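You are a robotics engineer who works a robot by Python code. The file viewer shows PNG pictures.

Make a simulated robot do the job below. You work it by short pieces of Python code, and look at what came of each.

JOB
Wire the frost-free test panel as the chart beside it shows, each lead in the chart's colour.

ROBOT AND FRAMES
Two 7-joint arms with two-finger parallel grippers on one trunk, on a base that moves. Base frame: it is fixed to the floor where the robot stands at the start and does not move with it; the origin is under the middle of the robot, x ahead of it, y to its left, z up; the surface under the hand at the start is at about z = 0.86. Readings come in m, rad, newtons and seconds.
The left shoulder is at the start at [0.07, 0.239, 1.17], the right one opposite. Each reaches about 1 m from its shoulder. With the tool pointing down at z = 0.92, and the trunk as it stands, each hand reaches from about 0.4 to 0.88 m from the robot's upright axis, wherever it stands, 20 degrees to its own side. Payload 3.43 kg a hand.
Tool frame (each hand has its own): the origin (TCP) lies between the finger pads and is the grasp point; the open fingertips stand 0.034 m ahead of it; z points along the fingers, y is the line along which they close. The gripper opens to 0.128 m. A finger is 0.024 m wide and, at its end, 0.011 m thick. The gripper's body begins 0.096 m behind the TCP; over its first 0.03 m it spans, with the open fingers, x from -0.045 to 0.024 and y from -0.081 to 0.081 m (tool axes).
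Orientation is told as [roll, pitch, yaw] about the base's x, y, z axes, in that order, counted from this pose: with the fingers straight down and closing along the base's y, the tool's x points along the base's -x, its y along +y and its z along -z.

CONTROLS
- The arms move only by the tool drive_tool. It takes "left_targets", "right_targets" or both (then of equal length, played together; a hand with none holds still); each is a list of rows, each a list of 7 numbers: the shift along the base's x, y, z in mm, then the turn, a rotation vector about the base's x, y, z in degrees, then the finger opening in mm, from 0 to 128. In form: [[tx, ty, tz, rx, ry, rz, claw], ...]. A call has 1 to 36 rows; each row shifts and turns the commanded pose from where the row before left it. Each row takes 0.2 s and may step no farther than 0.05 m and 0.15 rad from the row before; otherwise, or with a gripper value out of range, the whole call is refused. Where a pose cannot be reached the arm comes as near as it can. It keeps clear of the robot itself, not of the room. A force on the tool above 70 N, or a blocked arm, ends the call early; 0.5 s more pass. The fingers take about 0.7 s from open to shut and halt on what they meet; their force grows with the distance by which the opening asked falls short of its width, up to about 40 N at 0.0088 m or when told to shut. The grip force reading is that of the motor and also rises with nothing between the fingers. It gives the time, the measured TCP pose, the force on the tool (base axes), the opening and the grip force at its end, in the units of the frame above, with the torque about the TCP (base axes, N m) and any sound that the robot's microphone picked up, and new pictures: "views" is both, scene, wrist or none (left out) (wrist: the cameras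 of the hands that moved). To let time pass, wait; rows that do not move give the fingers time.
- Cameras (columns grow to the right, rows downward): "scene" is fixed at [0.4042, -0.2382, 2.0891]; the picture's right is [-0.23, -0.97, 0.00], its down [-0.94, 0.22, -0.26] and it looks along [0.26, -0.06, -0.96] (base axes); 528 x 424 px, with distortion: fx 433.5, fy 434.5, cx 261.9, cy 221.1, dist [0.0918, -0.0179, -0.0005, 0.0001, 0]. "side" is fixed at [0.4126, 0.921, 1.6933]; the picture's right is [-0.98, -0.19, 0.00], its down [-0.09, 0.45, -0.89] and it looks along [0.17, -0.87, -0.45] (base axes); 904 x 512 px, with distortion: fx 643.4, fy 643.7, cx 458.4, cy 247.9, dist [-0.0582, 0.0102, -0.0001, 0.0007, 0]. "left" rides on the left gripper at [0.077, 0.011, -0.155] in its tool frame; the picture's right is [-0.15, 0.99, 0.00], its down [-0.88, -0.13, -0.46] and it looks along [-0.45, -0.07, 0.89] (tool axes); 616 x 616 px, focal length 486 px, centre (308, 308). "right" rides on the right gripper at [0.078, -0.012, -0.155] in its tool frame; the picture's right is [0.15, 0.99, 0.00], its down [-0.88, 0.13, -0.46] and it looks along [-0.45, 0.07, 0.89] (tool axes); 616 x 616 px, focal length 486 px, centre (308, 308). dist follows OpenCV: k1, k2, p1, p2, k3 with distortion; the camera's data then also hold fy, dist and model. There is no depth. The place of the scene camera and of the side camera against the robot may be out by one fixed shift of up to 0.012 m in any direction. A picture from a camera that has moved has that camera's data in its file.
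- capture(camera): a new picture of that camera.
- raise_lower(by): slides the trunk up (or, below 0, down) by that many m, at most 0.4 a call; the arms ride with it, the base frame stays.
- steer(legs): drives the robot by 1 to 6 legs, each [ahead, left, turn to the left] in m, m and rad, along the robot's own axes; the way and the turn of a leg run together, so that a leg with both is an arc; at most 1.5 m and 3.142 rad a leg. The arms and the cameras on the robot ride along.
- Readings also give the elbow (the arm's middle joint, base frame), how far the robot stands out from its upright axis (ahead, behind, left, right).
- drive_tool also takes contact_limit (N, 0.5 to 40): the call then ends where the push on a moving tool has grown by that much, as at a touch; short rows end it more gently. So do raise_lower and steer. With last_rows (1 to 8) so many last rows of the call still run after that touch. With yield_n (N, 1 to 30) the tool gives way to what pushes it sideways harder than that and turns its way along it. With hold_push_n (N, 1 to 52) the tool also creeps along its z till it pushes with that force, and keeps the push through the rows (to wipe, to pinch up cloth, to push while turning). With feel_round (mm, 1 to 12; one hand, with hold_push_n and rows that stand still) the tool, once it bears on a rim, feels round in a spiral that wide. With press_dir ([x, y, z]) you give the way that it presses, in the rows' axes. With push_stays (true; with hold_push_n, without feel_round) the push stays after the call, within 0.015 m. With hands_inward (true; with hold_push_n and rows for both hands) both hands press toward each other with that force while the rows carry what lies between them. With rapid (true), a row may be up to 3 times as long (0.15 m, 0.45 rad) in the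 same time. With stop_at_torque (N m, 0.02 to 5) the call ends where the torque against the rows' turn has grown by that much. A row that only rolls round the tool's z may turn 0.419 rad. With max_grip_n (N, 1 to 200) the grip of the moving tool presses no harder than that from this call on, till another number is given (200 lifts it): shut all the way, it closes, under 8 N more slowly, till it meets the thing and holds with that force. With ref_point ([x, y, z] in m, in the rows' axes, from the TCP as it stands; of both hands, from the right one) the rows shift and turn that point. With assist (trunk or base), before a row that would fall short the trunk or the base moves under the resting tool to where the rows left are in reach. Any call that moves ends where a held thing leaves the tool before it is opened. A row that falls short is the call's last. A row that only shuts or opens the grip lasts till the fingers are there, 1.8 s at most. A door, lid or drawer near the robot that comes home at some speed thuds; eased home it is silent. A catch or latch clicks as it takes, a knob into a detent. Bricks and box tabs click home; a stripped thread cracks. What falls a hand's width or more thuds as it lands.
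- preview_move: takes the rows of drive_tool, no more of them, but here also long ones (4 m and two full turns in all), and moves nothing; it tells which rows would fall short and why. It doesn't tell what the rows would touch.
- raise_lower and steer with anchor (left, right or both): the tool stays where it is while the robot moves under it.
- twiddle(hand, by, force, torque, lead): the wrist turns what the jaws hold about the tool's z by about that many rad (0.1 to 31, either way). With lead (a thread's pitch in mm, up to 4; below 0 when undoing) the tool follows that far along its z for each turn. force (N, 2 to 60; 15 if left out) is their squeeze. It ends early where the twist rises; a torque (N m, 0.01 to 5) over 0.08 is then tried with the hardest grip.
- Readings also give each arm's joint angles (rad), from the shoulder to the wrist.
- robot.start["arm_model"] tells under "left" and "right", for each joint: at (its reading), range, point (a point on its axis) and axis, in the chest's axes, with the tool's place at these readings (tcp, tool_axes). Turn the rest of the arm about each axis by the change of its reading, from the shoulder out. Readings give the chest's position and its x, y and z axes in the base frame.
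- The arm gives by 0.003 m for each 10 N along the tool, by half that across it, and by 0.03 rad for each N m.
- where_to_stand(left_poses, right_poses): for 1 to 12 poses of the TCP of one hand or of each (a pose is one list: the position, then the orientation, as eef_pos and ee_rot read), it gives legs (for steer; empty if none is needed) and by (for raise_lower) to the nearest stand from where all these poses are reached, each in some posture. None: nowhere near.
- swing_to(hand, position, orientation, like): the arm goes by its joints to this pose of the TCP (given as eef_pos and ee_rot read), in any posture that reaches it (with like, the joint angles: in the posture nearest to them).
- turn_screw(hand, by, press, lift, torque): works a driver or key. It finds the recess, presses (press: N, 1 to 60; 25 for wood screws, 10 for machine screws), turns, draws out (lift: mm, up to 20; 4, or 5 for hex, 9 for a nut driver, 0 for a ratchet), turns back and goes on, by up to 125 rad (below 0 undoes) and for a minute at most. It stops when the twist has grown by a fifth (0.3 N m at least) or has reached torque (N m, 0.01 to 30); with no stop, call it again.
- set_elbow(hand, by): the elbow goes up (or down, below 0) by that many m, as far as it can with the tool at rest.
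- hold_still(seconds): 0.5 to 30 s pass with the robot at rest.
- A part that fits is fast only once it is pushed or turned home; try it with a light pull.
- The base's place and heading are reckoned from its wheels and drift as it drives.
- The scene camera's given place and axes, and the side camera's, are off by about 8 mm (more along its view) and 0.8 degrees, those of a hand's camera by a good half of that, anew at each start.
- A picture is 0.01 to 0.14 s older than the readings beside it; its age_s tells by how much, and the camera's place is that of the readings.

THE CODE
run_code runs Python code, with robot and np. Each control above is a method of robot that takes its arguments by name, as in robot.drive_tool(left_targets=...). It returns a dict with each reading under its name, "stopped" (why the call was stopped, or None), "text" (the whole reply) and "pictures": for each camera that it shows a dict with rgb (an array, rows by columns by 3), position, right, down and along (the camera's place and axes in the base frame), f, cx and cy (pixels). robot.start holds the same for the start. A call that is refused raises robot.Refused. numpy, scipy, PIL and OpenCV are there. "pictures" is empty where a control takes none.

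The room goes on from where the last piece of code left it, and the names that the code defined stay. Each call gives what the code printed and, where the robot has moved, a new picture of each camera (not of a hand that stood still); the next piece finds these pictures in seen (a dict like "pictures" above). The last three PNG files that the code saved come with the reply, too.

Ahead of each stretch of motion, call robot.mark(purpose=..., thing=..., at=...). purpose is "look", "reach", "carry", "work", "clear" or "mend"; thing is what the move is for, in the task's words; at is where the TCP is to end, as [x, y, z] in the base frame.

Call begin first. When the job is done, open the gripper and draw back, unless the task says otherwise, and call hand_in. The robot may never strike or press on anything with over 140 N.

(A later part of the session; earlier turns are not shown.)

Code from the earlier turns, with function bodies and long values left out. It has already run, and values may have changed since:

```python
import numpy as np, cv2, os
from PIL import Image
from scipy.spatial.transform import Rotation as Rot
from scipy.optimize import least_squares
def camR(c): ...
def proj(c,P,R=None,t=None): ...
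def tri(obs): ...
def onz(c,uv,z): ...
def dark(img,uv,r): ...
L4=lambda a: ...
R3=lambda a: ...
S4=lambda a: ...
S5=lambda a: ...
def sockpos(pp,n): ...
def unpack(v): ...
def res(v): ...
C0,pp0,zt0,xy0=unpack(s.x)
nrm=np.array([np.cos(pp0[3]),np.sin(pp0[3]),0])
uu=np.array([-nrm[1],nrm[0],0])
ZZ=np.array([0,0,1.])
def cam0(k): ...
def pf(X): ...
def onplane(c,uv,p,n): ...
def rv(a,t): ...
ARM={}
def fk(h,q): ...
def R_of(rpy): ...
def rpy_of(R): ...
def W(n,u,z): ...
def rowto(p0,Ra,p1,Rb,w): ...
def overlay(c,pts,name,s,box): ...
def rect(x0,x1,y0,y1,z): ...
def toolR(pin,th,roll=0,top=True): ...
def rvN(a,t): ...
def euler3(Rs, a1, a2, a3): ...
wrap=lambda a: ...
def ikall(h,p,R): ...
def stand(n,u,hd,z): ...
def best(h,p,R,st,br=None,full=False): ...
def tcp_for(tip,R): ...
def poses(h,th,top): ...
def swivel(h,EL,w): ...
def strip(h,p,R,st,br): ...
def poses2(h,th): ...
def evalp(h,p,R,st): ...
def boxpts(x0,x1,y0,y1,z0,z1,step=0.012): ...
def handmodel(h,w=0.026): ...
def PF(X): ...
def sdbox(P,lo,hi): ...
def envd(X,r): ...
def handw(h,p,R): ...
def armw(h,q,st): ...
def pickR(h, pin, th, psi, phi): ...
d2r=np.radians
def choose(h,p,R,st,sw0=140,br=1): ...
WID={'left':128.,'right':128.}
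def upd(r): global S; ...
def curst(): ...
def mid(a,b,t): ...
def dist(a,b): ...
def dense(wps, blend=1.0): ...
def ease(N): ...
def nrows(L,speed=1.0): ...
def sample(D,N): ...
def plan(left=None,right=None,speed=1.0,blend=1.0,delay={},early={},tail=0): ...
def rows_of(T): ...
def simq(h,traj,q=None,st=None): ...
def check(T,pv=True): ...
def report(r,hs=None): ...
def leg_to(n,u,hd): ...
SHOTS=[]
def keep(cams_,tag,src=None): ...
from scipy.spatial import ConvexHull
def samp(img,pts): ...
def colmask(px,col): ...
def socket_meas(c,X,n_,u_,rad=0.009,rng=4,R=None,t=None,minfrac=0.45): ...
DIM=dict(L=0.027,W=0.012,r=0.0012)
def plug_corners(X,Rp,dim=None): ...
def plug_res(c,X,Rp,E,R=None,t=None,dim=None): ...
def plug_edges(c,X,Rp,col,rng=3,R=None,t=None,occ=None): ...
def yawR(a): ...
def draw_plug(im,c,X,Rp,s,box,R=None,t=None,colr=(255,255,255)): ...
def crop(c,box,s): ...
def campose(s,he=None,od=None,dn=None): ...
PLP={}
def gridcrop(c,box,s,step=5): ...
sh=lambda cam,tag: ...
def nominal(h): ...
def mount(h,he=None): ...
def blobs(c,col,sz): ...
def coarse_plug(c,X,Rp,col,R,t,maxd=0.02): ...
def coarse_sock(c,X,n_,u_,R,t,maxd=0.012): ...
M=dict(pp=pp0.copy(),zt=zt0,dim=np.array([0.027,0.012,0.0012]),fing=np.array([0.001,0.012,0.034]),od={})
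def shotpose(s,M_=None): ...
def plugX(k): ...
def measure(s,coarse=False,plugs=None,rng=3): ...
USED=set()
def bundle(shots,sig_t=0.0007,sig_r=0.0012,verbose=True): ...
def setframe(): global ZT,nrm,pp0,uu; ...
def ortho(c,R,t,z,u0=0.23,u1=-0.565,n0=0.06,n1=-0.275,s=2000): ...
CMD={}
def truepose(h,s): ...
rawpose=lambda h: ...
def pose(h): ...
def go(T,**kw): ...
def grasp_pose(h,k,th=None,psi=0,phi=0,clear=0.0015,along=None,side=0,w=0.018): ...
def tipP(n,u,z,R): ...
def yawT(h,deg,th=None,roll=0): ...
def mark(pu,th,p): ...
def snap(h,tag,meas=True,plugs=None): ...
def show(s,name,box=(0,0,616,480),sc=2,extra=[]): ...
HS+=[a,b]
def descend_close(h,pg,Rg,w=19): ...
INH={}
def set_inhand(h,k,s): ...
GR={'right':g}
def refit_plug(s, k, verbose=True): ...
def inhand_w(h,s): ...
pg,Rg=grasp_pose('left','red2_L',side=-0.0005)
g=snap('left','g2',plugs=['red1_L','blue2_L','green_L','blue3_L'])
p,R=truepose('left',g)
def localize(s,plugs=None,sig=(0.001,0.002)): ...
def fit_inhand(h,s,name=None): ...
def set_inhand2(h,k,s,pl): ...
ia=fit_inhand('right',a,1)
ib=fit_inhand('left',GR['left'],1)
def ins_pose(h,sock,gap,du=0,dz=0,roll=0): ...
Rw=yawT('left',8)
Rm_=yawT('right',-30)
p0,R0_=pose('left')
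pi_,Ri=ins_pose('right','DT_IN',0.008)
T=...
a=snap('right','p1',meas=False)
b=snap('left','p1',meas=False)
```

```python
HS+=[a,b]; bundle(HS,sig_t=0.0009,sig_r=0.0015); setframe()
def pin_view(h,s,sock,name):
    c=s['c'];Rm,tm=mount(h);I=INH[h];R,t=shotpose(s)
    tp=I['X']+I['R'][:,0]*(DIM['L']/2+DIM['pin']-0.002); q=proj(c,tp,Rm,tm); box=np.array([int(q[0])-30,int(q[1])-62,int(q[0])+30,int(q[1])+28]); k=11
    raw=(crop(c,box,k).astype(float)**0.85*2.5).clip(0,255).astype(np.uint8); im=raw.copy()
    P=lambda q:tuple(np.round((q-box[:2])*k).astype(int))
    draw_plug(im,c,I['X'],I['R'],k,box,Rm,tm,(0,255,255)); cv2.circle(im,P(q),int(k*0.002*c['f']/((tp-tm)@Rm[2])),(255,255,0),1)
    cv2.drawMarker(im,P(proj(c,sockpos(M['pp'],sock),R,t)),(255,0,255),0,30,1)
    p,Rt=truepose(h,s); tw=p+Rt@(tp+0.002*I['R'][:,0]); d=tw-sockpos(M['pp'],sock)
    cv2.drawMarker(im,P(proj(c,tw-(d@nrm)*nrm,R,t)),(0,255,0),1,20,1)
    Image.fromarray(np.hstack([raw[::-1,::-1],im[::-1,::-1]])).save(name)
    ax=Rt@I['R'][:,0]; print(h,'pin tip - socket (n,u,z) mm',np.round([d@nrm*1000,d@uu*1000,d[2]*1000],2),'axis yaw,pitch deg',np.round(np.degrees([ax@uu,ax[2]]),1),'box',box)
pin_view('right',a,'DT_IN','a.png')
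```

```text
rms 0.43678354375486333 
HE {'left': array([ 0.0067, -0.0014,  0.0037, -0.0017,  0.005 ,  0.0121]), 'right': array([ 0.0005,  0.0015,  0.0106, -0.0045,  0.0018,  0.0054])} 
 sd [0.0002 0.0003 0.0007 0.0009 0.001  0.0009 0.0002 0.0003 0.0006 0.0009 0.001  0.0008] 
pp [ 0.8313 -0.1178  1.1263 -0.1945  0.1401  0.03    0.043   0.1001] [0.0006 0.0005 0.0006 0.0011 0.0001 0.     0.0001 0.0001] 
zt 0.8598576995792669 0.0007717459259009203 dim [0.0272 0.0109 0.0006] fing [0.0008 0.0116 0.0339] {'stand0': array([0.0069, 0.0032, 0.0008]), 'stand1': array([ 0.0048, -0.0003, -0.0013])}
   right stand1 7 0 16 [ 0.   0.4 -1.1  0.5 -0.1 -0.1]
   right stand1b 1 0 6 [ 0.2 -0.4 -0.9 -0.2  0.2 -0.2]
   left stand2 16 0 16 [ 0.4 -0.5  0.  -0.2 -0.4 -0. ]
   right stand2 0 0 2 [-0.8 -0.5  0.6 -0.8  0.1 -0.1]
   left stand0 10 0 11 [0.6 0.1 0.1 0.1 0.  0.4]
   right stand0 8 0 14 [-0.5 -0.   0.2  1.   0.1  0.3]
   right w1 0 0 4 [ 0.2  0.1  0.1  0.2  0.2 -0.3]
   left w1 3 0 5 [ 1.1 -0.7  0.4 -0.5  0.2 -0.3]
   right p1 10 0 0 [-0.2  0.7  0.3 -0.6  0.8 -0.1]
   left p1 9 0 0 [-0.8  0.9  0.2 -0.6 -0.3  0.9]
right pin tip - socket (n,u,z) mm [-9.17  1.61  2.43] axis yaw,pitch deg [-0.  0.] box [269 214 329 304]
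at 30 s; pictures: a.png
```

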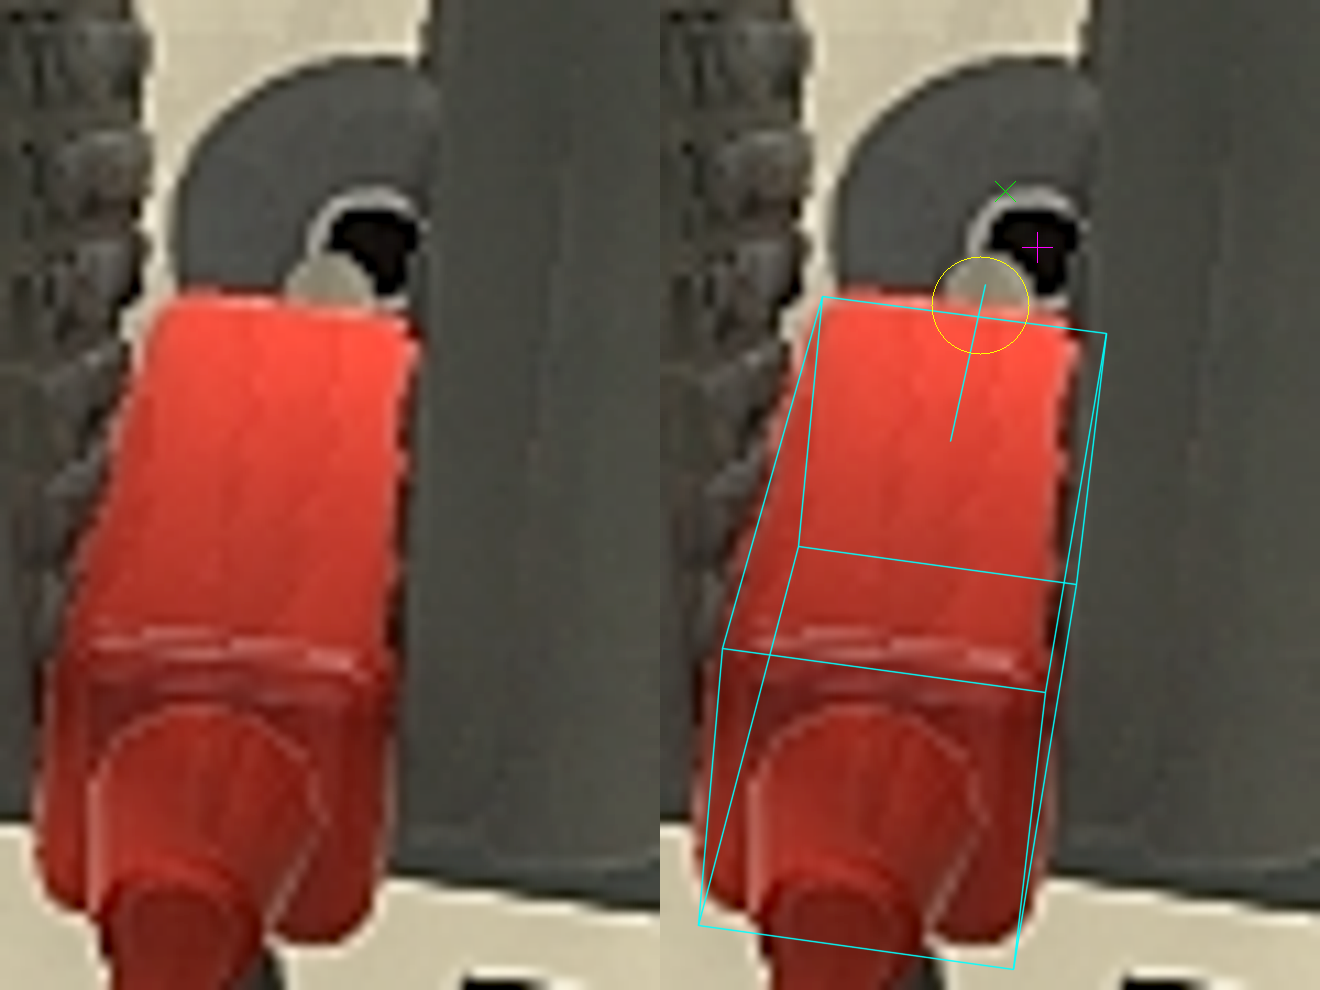

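```python
def nuz(n,u,z): return n*nrm+u*uu+z*ZZ
def steps(h,ds,w=None,**kw):
    p,R=CMD[h]; T={h:[(p,R,WID[h])]}
    for i,d in enumerate(ds):
        p=p+nuz(*d[:3])/1000; T[h].append((p,R,d[3] if len(d)>3 else (T[h][-1][2] if w is None else w)))
    return go(T,**kw)
CMD['right']=truepose('right',a); CMD['left']=truepose('left',b)
mark('carry','red lead',CMD['right'][0]+0.006*nrm)
r=steps('right',[(3,-1.4,-2.6),(3.2,0,0)])
a=snap('right','p1b',meas=False); localize(a); pin_view('right',a,'DT_IN','a.png')
```

```text
right err mm(n,u,z) [ 0.4 -1.   0.1] deg [ 0.   -0.01  0.09]
  > right joints allow a turn about the tool's z of: [5.061, -0.873]
right tip [-0.0298 -0.0969  1.2304] F(n,u,z) [-0.3 -0.3 -0.2] w 0.0107 g 39.9 q [ 2.25  0.37 -1.77  1.7  -1.54  1.16 -2.11] el [-0.438 -0.343  1.418]
t 30.5 chest z 1.1671
right localized on ['CC_IN', 'CC_OUT', 'DT_RUN', 'DT_HEAT', 'BM_IN', 'BM_OUT', 'M_L', 'M_N', 'H_L', 'H_N'] [] dn [ 0.2  0.3  0.1 -0.5  0.9  0.1] rms 0.23
right pin tip - socket (n,u,z) mm [-2.52 -0.76 -1.29] axis yaw,pitch deg [-0.1  0. ] box [269 214 329 304]
at 31 s; pictures: scene, right, side, a.png
```

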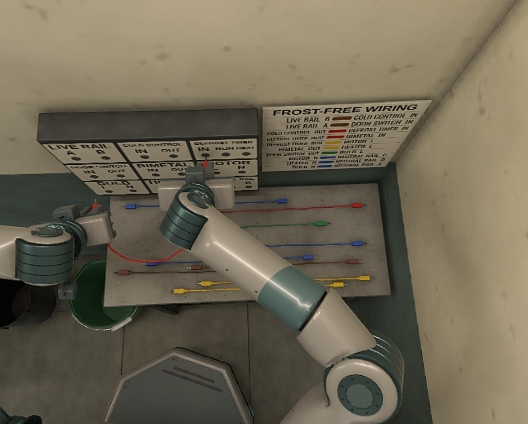

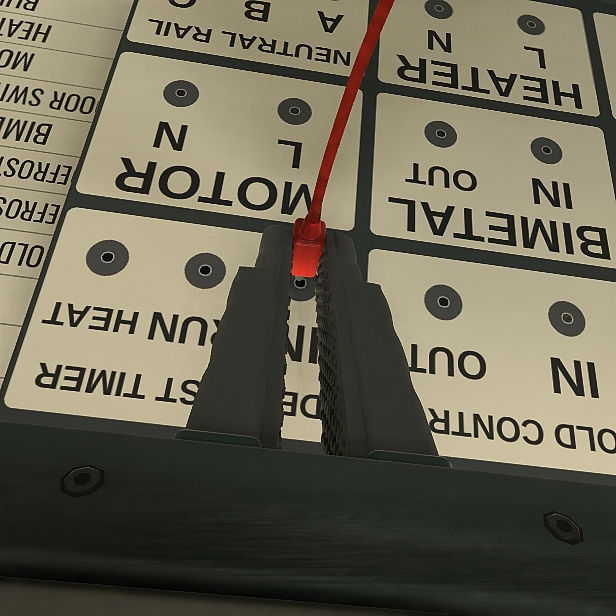

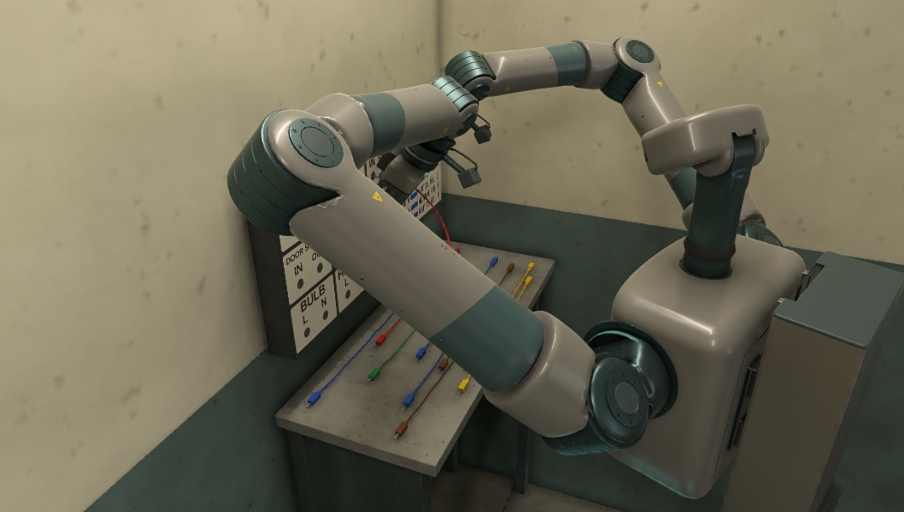

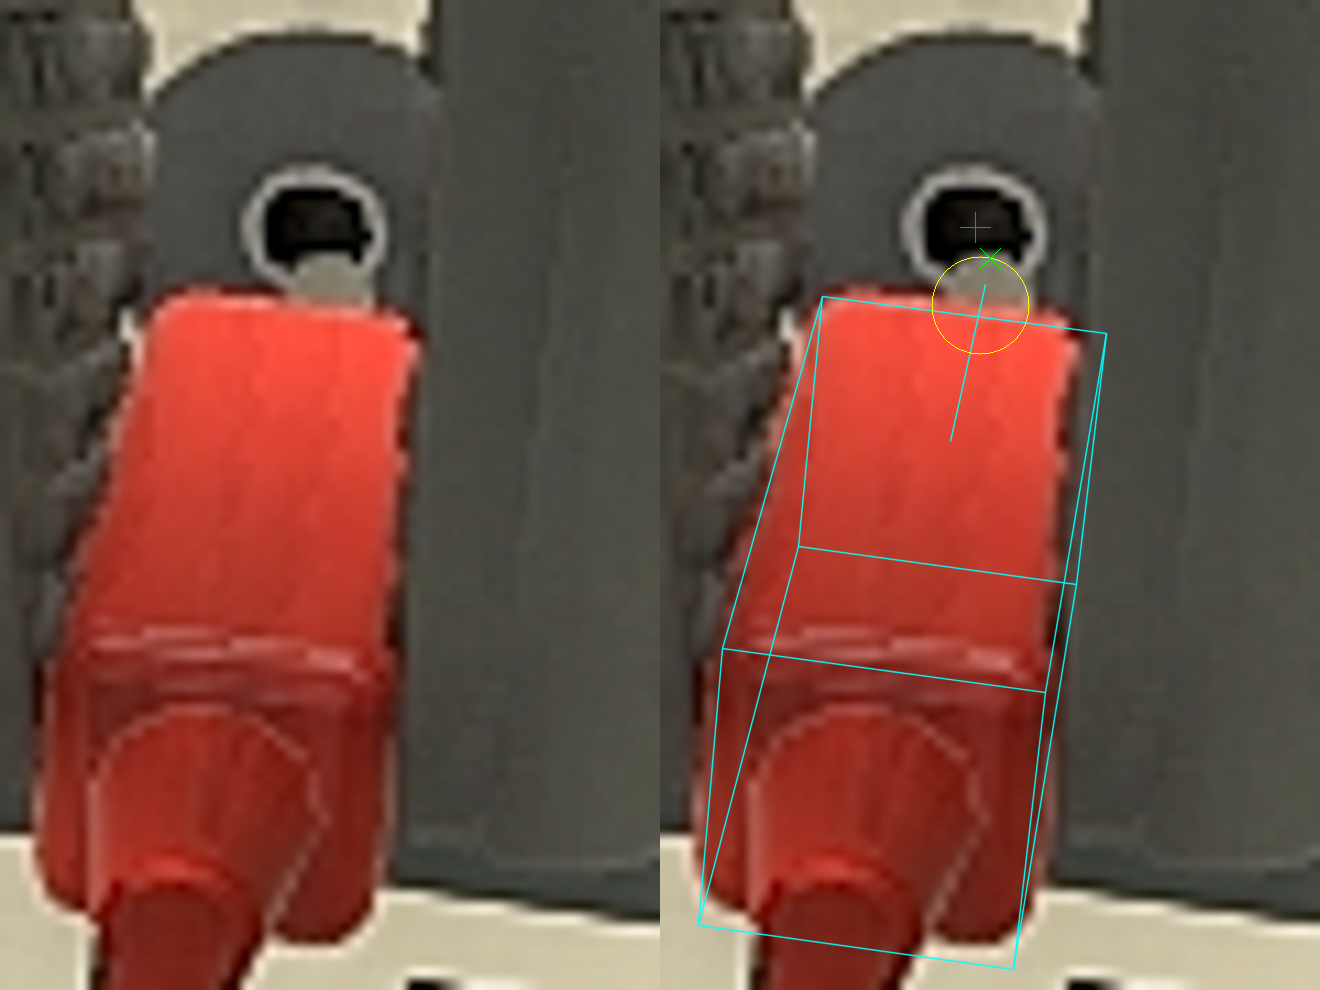

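```python
CMD['right']=truepose('right',a)
mark('work','red lead',CMD['right'][0]+0.0165*nrm)
r=steps('right',[(0.8,0.8,1.0)]+[(2.5,0,0)]*7,contact_limit=9)
print(r['text'])
a=snap('right','p1c',meas=False); localize(a); pin_view('right',a,'DT_IN','a.png')
```

```text
right err mm(n,u,z) [-6.2 -0.6  0.9] deg [0.06 0.28 0.01]
STOPPED: stopped in row 8 (right hand): the force on the tool changed by as much as was asked; the commanded pose now lies on the row's line, as far along as the tool got
  > right joints allow a turn about the tool's z of: [5.585, -0.698]
  > stopped in row 8 (right hand): the force on the tool changed by as much as was asked; the commanded pose now lies on the row's line, as far along as the tool got
right tip [-0.0173 -0.0976  1.231 ] F(n,u,z) [-0.5 -0.8  1.4] w 0.0107 g 39.8 q [ 2.23  0.35 -1.76  1.65 -1.53  1.16 -2.14] el [-0.428 -0.338  1.418]
t 32.8 chest z 1.1671
time_s: 32.8
left_eef_pos: [0.7306, 0.0321, 1.2371]
left_ee_rot: [0.005, -0.556, -0.052]
left_force: [0.8, 0.0, 0.2]
left_torque: [0.01, -0.01, 0.01]
left_width: 0.0108
left_grasp_force: 40.3
left_joint angles: [2.463, 0.576, -1.845, 2.087, -1.344, 1.627, -1.265]
left_elbow: [0.6901, 0.365, 1.4565]
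right_eef_pos: [0.774, -0.2059, 1.2571]
right_ee_rot: [-0.005, -0.697, -0.192]
right_force: [-0.6, -0.7, 1.4]
right_torque: [0.0, -0.06, -0.03]
right_width: 0.0107
right_grasp_force: 39.8
right_joint angles: [2.231, 0.353, -1.765, 1.646, -1.531, 1.161, -2.143]
right_elbow: [0.3461, -0.3664, 1.4177]
right joints allow a turn about the tool's z of: [5.585, -0.698]
trunk travel left (down, up): [-0.649, 0.291]
robot x, y, heading: [0.1863, 0.145, -0.55]
stands out: [0.718, 0.299, 0.522, 0.429]
chest position: [0.1942, 0.1473, 1.1671]
chest axes: [[0.8519, -0.5237, -0.0036], [0.5237, 0.8519, -0.0002], [0.0032, -0.0017, 1.0]]
stopped in row 8 (right hand): the force on the tool changed by as much as was asked; the commanded pose now lies on the row's line, as far along as the tool got
right localized on ['CC_IN', 'CC_OUT', 'DT_RUN', 'DT_HEAT', 'BM_IN', 'BM_OUT', 'M_L', 'M_N', 'H_L'] [] dn [ 1.2 -0.9  0.9 -0.1  0.3  0.2] rms 0.41
right pin tip - socket (n,u,z) mm [10.31  0.19 -0.44] axis yaw,pitch deg [-0.  -0.2] box [269 214 329 304]
at 33 s; pictures: scene, right, side, a.png
```

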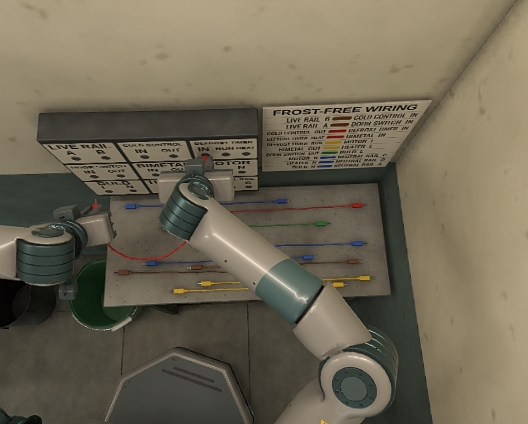

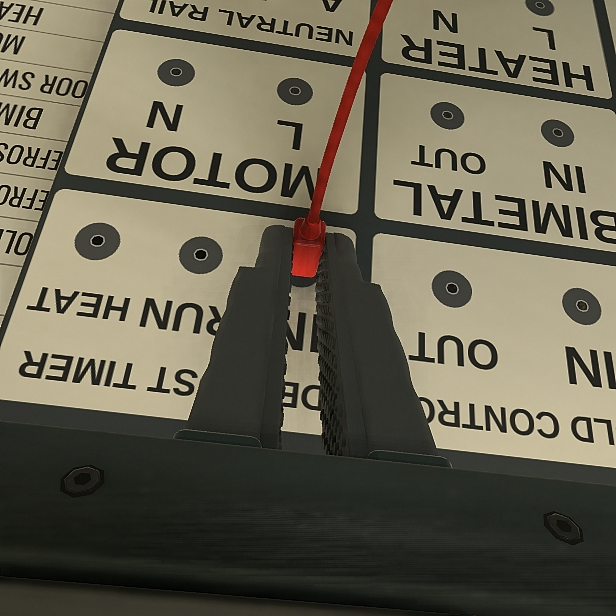

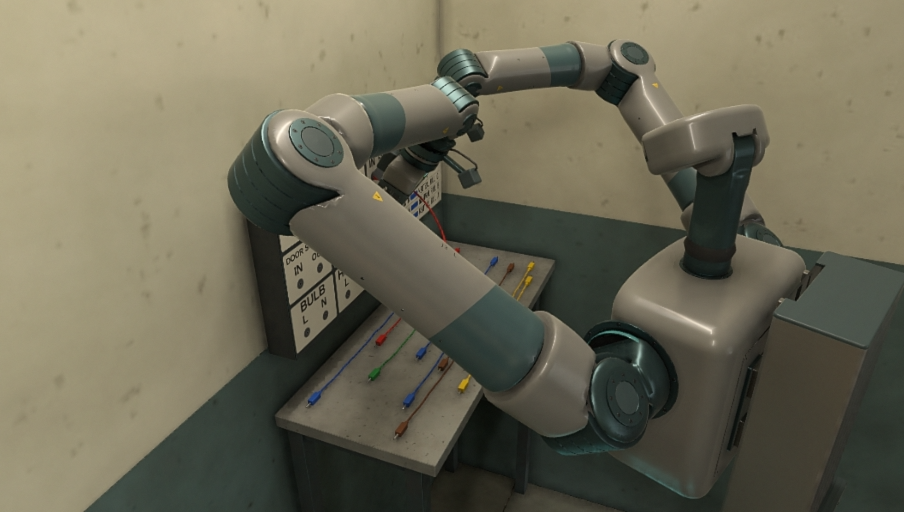

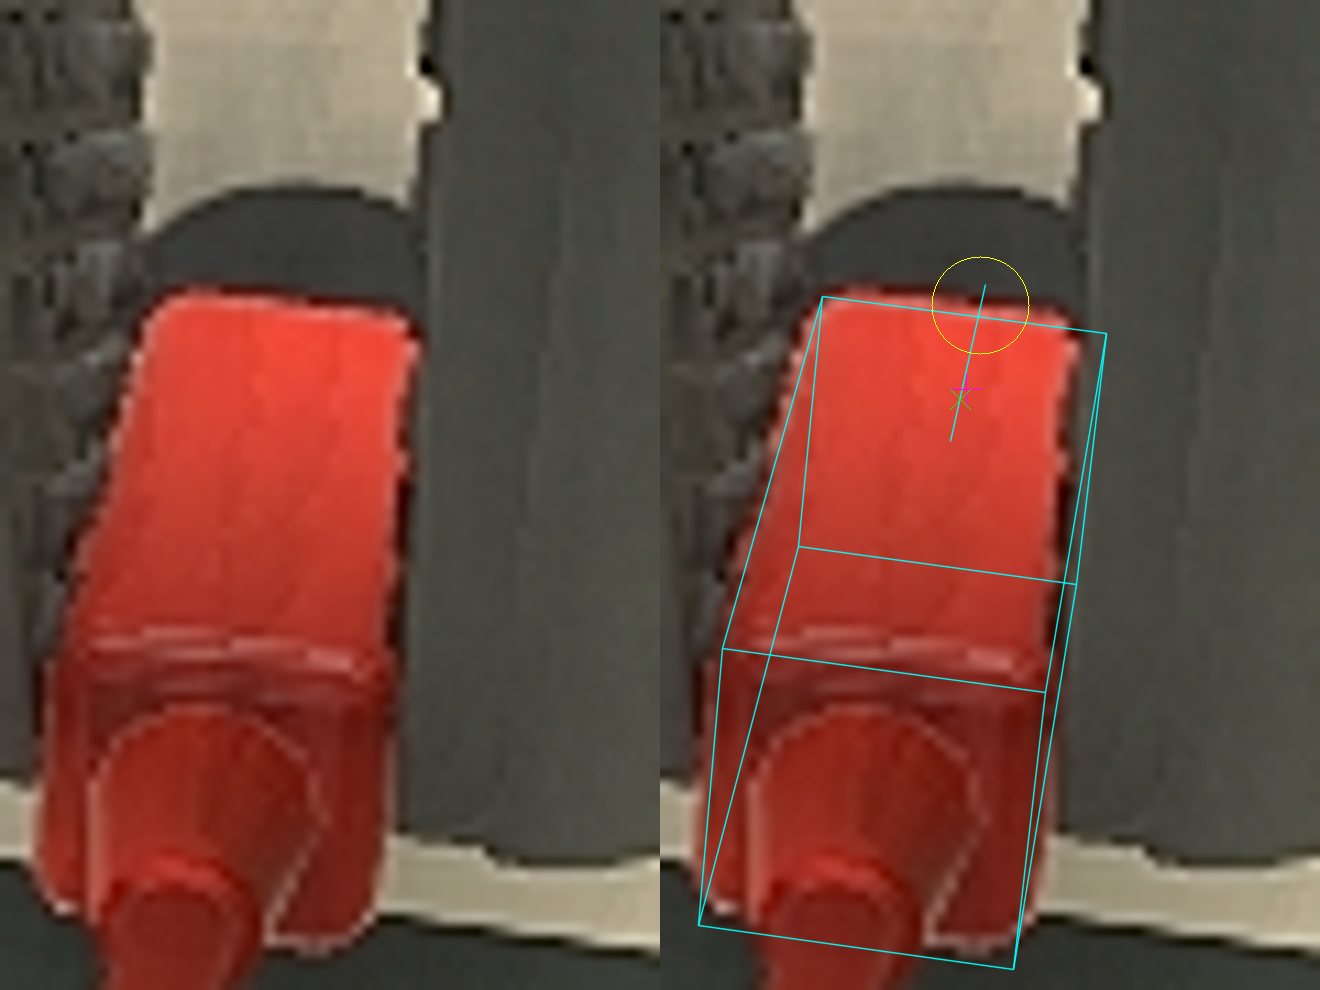

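```python
CMD['right']=truepose('right',a)
mark('work','red lead',CMD['right'][0]+0.004*nrm)
r=steps('right',[(1.5,0,0)]*6+[(0,0,0)]*2,contact_limit=24)
a=snap('right','p1d',meas=False); localize(a); pin_view('right',a,'DT_IN','a.png')
```

```text
right err mm(n,u,z) [-5.1  0.3  0.1] deg [-0.01  0.34  0.02]
  > right joints allow a turn about the tool's z of: [5.585, -0.698]
  > heard: snap
right tip [-0.0075 -0.0969  1.2302] F(n,u,z) [-13.    0.9  -0.1] w 0.0107 g 39.8 q [ 2.22  0.34 -1.76  1.62 -1.52  1.16 -2.16] el [-0.43  -0.335  1.417]
t 34.5 chest z 1.1698
right localized on ['CC_IN', 'CC_OUT', 'DT_RUN', 'DT_HEAT', 'BM_IN', 'BM_OUT', 'M_L', 'M_N', 'H_L'] [] dn [ 0.6  0.6  0.2 -0.2  0.7  0.2] rms 0.29
right pin tip - socket (n,u,z) mm [13.58  0.15 -0.48] axis yaw,pitch deg [ 0.  -0.5] box [269 214 329 304]
at 35 s; pictures: scene, right, side, a.png
```

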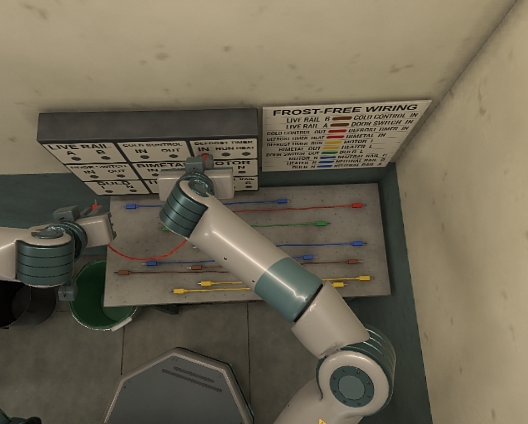

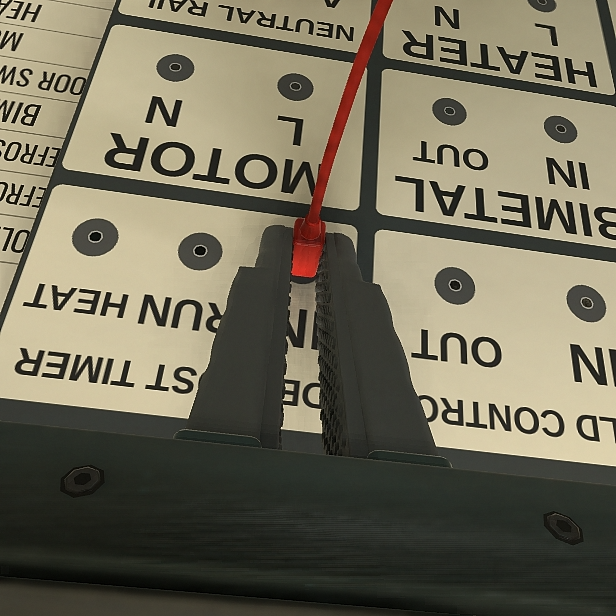

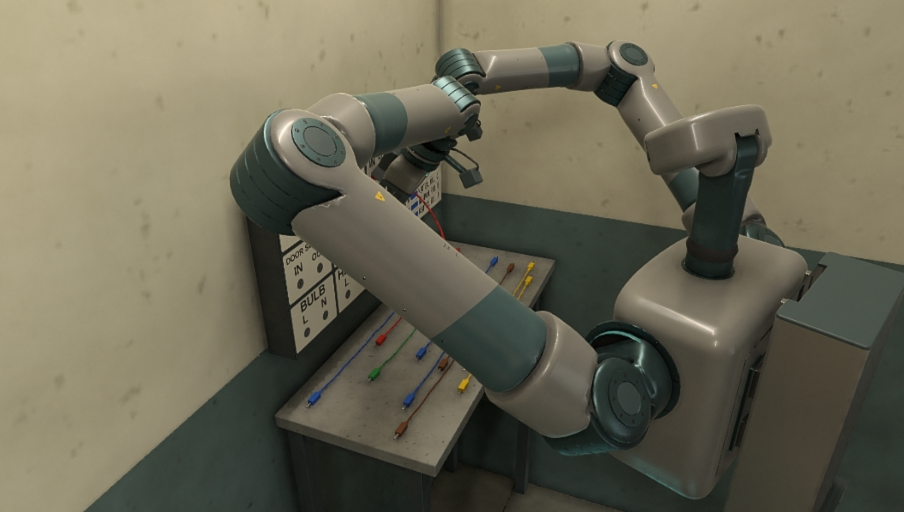

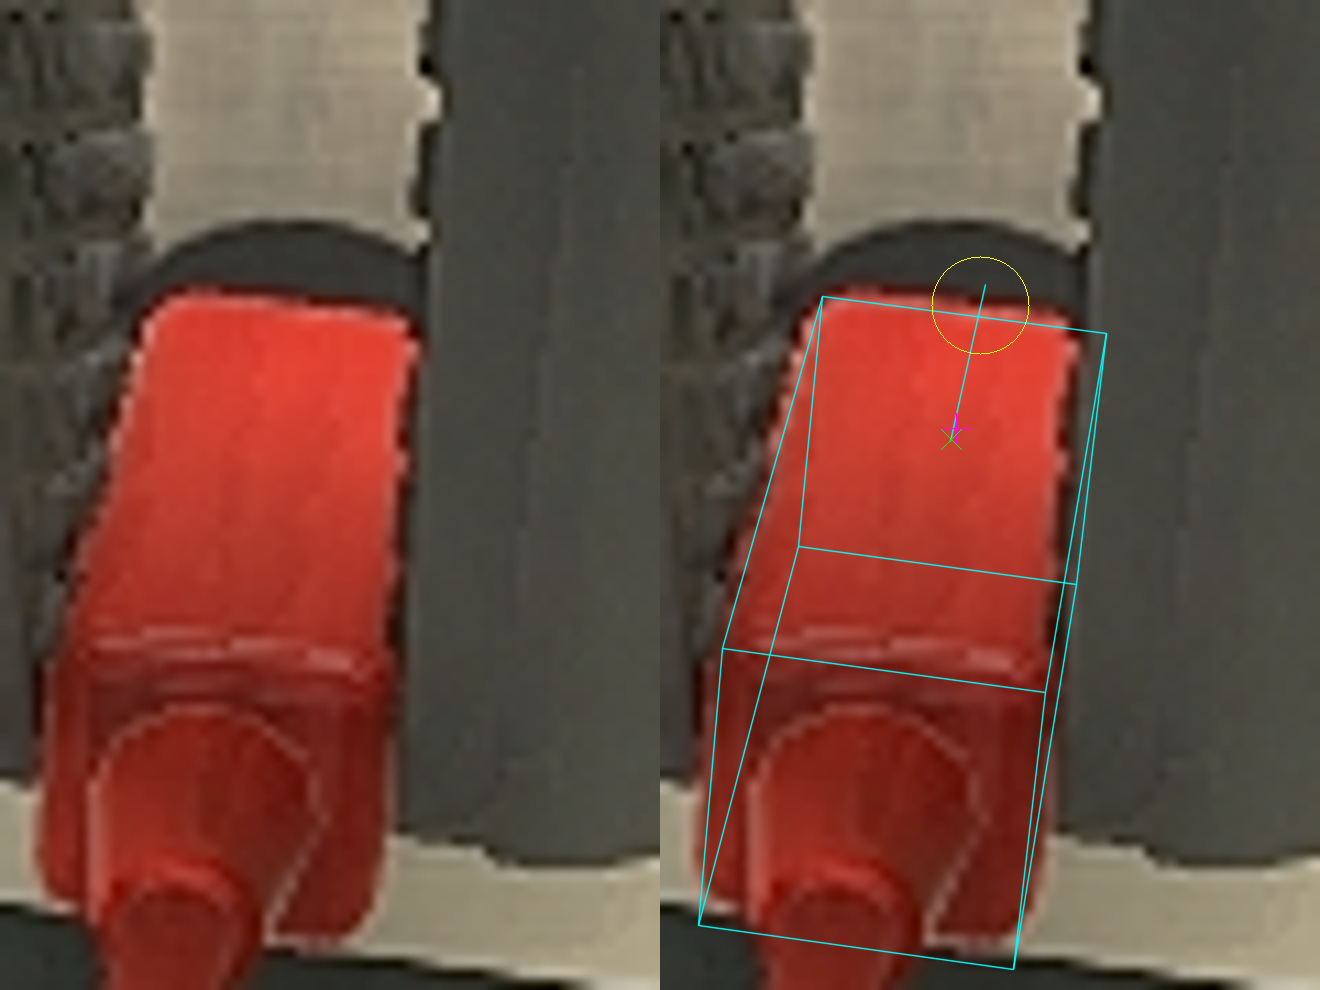

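```python
r=steps('right',[(-3.7,0,0),(-3.5,0,0),(0,0,0),(0,0,0)])
a=snap('right','p1e',meas=False); localize(a); pin_view('right',a,'DT_IN','a.png')
```

```text
right err mm(n,u,z) [-0.3 -0.9 -1.1] deg [-0.16 -0.69 -0.06]
  > right joints allow a turn about the tool's z of: [5.585, -0.698]
right tip [-0.0147 -0.0969  1.2302] F(n,u,z) [ 1.2 -0.3  1.8] w 0.0107 g 39.9 q [ 2.22  0.35 -1.76  1.65 -1.55  1.15 -2.14] el [-0.43  -0.338  1.416]
t 35.4 chest z 1.168
right localized on ['CC_IN', 'CC_OUT', 'DT_RUN', 'DT_HEAT', 'BM_IN', 'BM_OUT', 'M_L', 'M_N'] [] dn [0.6 0.2 0.3 0.1 0.9 1.3] rms 0.31
right pin tip - socket (n,u,z) mm [13.58  0.16 -0.4 ] axis yaw,pitch deg [-0.1  0.4] box [269 214 329 304]
at 35 s; pictures: scene, side, a.png
```

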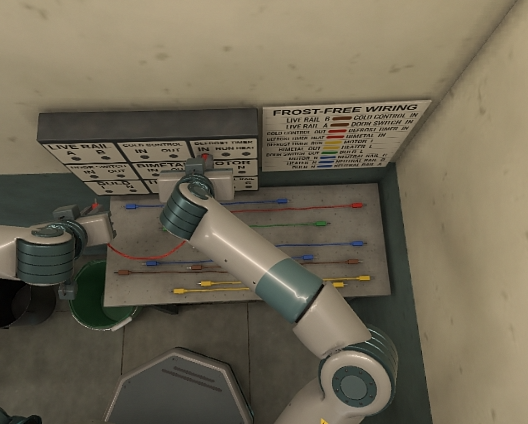

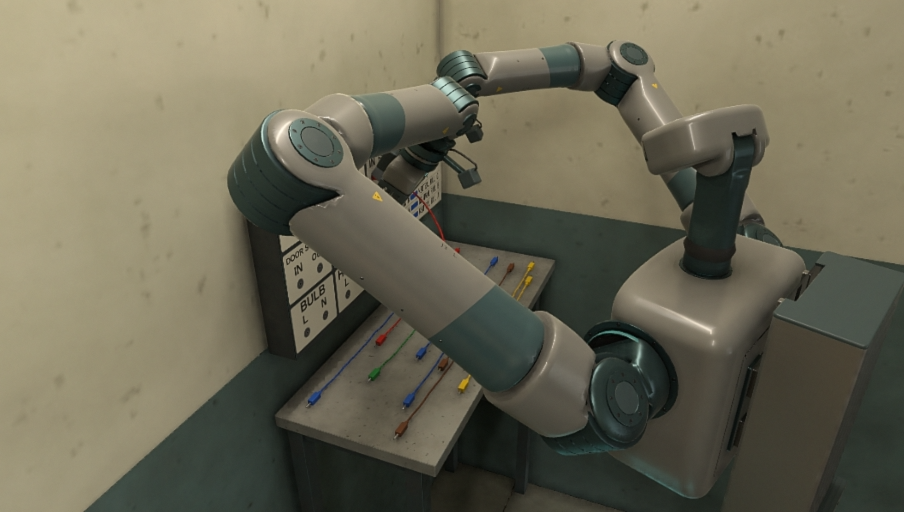

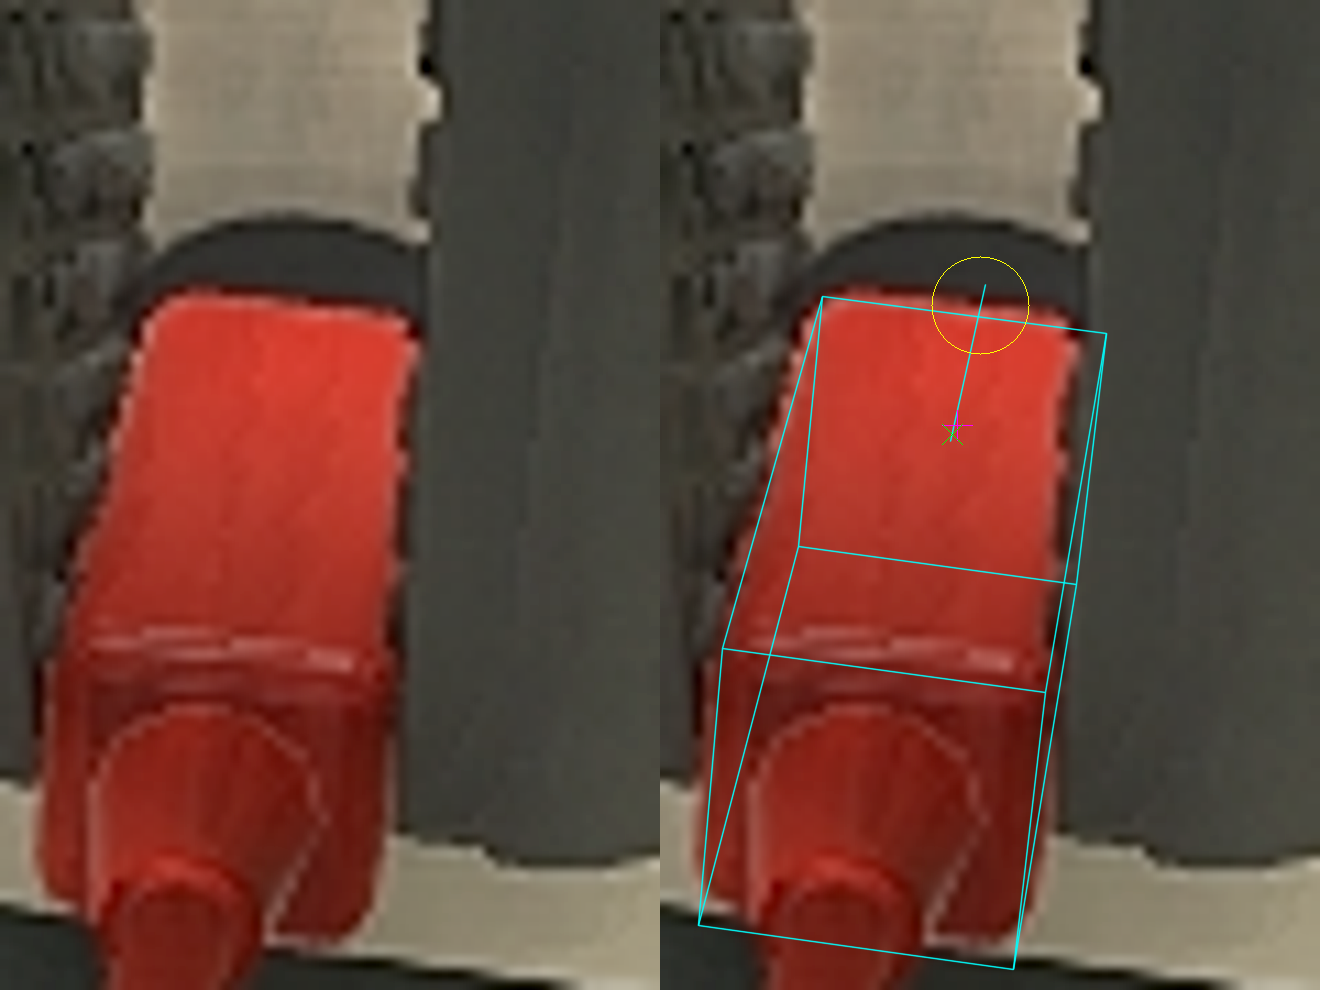

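```python
USED.add('DT_IN'); CMD['right']=truepose('right',a); CMD['right']=(CMD['right'][0]-0.001*nrm,CMD['right'][1])
def release_T(h,T,w=24,n=2):
    # rows that open the fingers before that hand's path; the other hand waits or runs on
    for k in T:
        if k==h: p,R,_=T[k][0]; T[k]=[T[k][0]]+[(p,R,w)]*n+[(a_,b_,max(c_,w) if i<4 else c_) for i,(a_,b_,c_) in enumerate(T[k][1:])]
        else: T[k]=[T[k][0]]*(n+1)+T[k][1:]
    return T
pi_,Ri=ins_pose('left','CC_OUT',0.005); p0,R0_=pose('right'); Rw=yawT('right',-60); Rm_=yawT('right',-20)
WID['right']=24
T=plan(right=[(p0+nuz(-0.022,0,0.034),R0_,24),(tipP(-0.10,-0.27,1.24,Rm_),Rm_,24),(tipP(-0.12,-0.39,1.08,Rw),Rw,22)],left=[(pi_-0.04*nrm,Ri,0),(pi_,Ri,0)],blend=1.2,speed=0.85,delay={'left':3},tail=1)
T=release_T('right',T); check(T)
```

```text
left rows 17 {'h_panel': 41} jointmargin 0.38 (j6) qend [ 2.3   0.27 -1.83  1.57 -1.42  1.55 -1.57]
right rows 17 {'h_panel': 27} jointmargin 0.46 (j3) qend [ 2.17  0.6  -2.11  1.83 -1.82  1.47 -1.28]
arm-arm min 97 mm at row 3; tips apart max 0.397
preview: every row is in reach
at 35 s; pictures: scene, side
```

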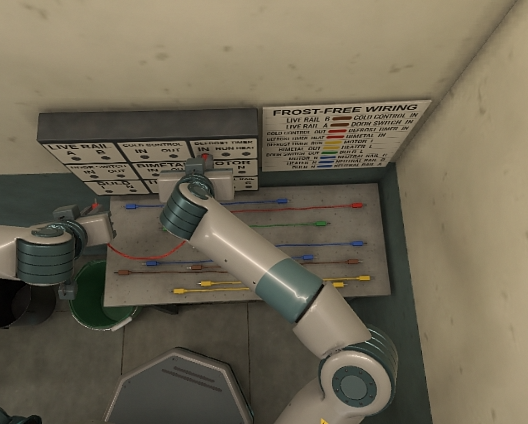

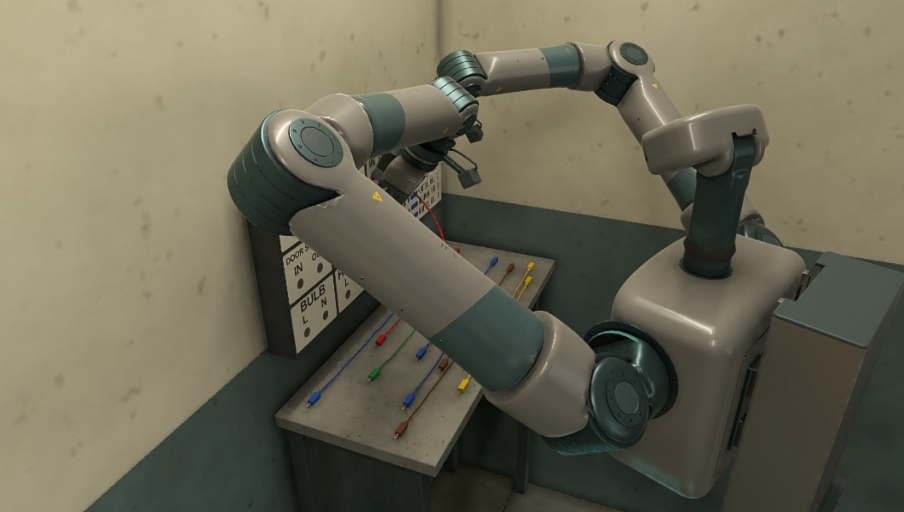

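```python
mark('carry','red lead',pi_); r=go(T)
b=snap('left','p2',meas=False); localize(b); pin_view('left',b,'CC_OUT','a.png'); show(b,'b.png',extra=[inhand_w('left',b)])
a=snap('right','w2',meas=False); localize(a,['red1_R','blue2_R','green_R','brown1_R'])
```

```text
left err mm(n,u,z) [-0.7 -1.  -0.7] deg [ 0.01 -0.19  0.  ]
right err mm(n,u,z) [-0.1 -0.4  0.1] deg [ 0.47  0.07 -0.29]
  > left joints allow a turn about the tool's z of: [1.396, -4.887]
  > right joints allow a turn about the tool's z of: [4.538, -1.745]
left tip [-0.0334 -0.03    1.2294] F(n,u,z) [-0.6  0.4 -0.3] w 0.0108 g 39.9 q [ 2.31  0.28 -1.82  1.6  -1.43  1.56 -1.55] el [-0.203  0.308  1.443]
right tip [-0.12 -0.39  1.08] F(n,u,z) [-1.5 -0.8 -0.2] w 0.0229 g 0.1 q [ 2.17  0.6  -2.09  1.85 -1.82  1.48 -1.27] el [-0.481 -0.425  1.361]
t 40.1 chest z 1.1687
left localized on ['LR_B', 'CC_IN', 'DT_RUN', 'DS_OUT', 'BM_IN', 'BM_OUT', 'M_L', 'M_N', 'B_L', 'B_N', 'H_L', 'H_N', 'NR_A', 'NR_B', 'NR_C'] [] dn [-0.9 -0.4 -0.   0.3 -1.5  0.3] rms 0.27
left pin tip - socket (n,u,z) mm [-5.34 -0.83 -0.55] axis yaw,pitch deg [-0.   0.2] box [269 235 329 325]
right localized on [] ['red1_R', 'blue2_R', 'green_R'] dn [-0.4 -0.6 -0.2 -0.8  0.6  0.9] rms 0.17
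at 40 s; pictures: scene, right, left, side, a.png, b.png
```

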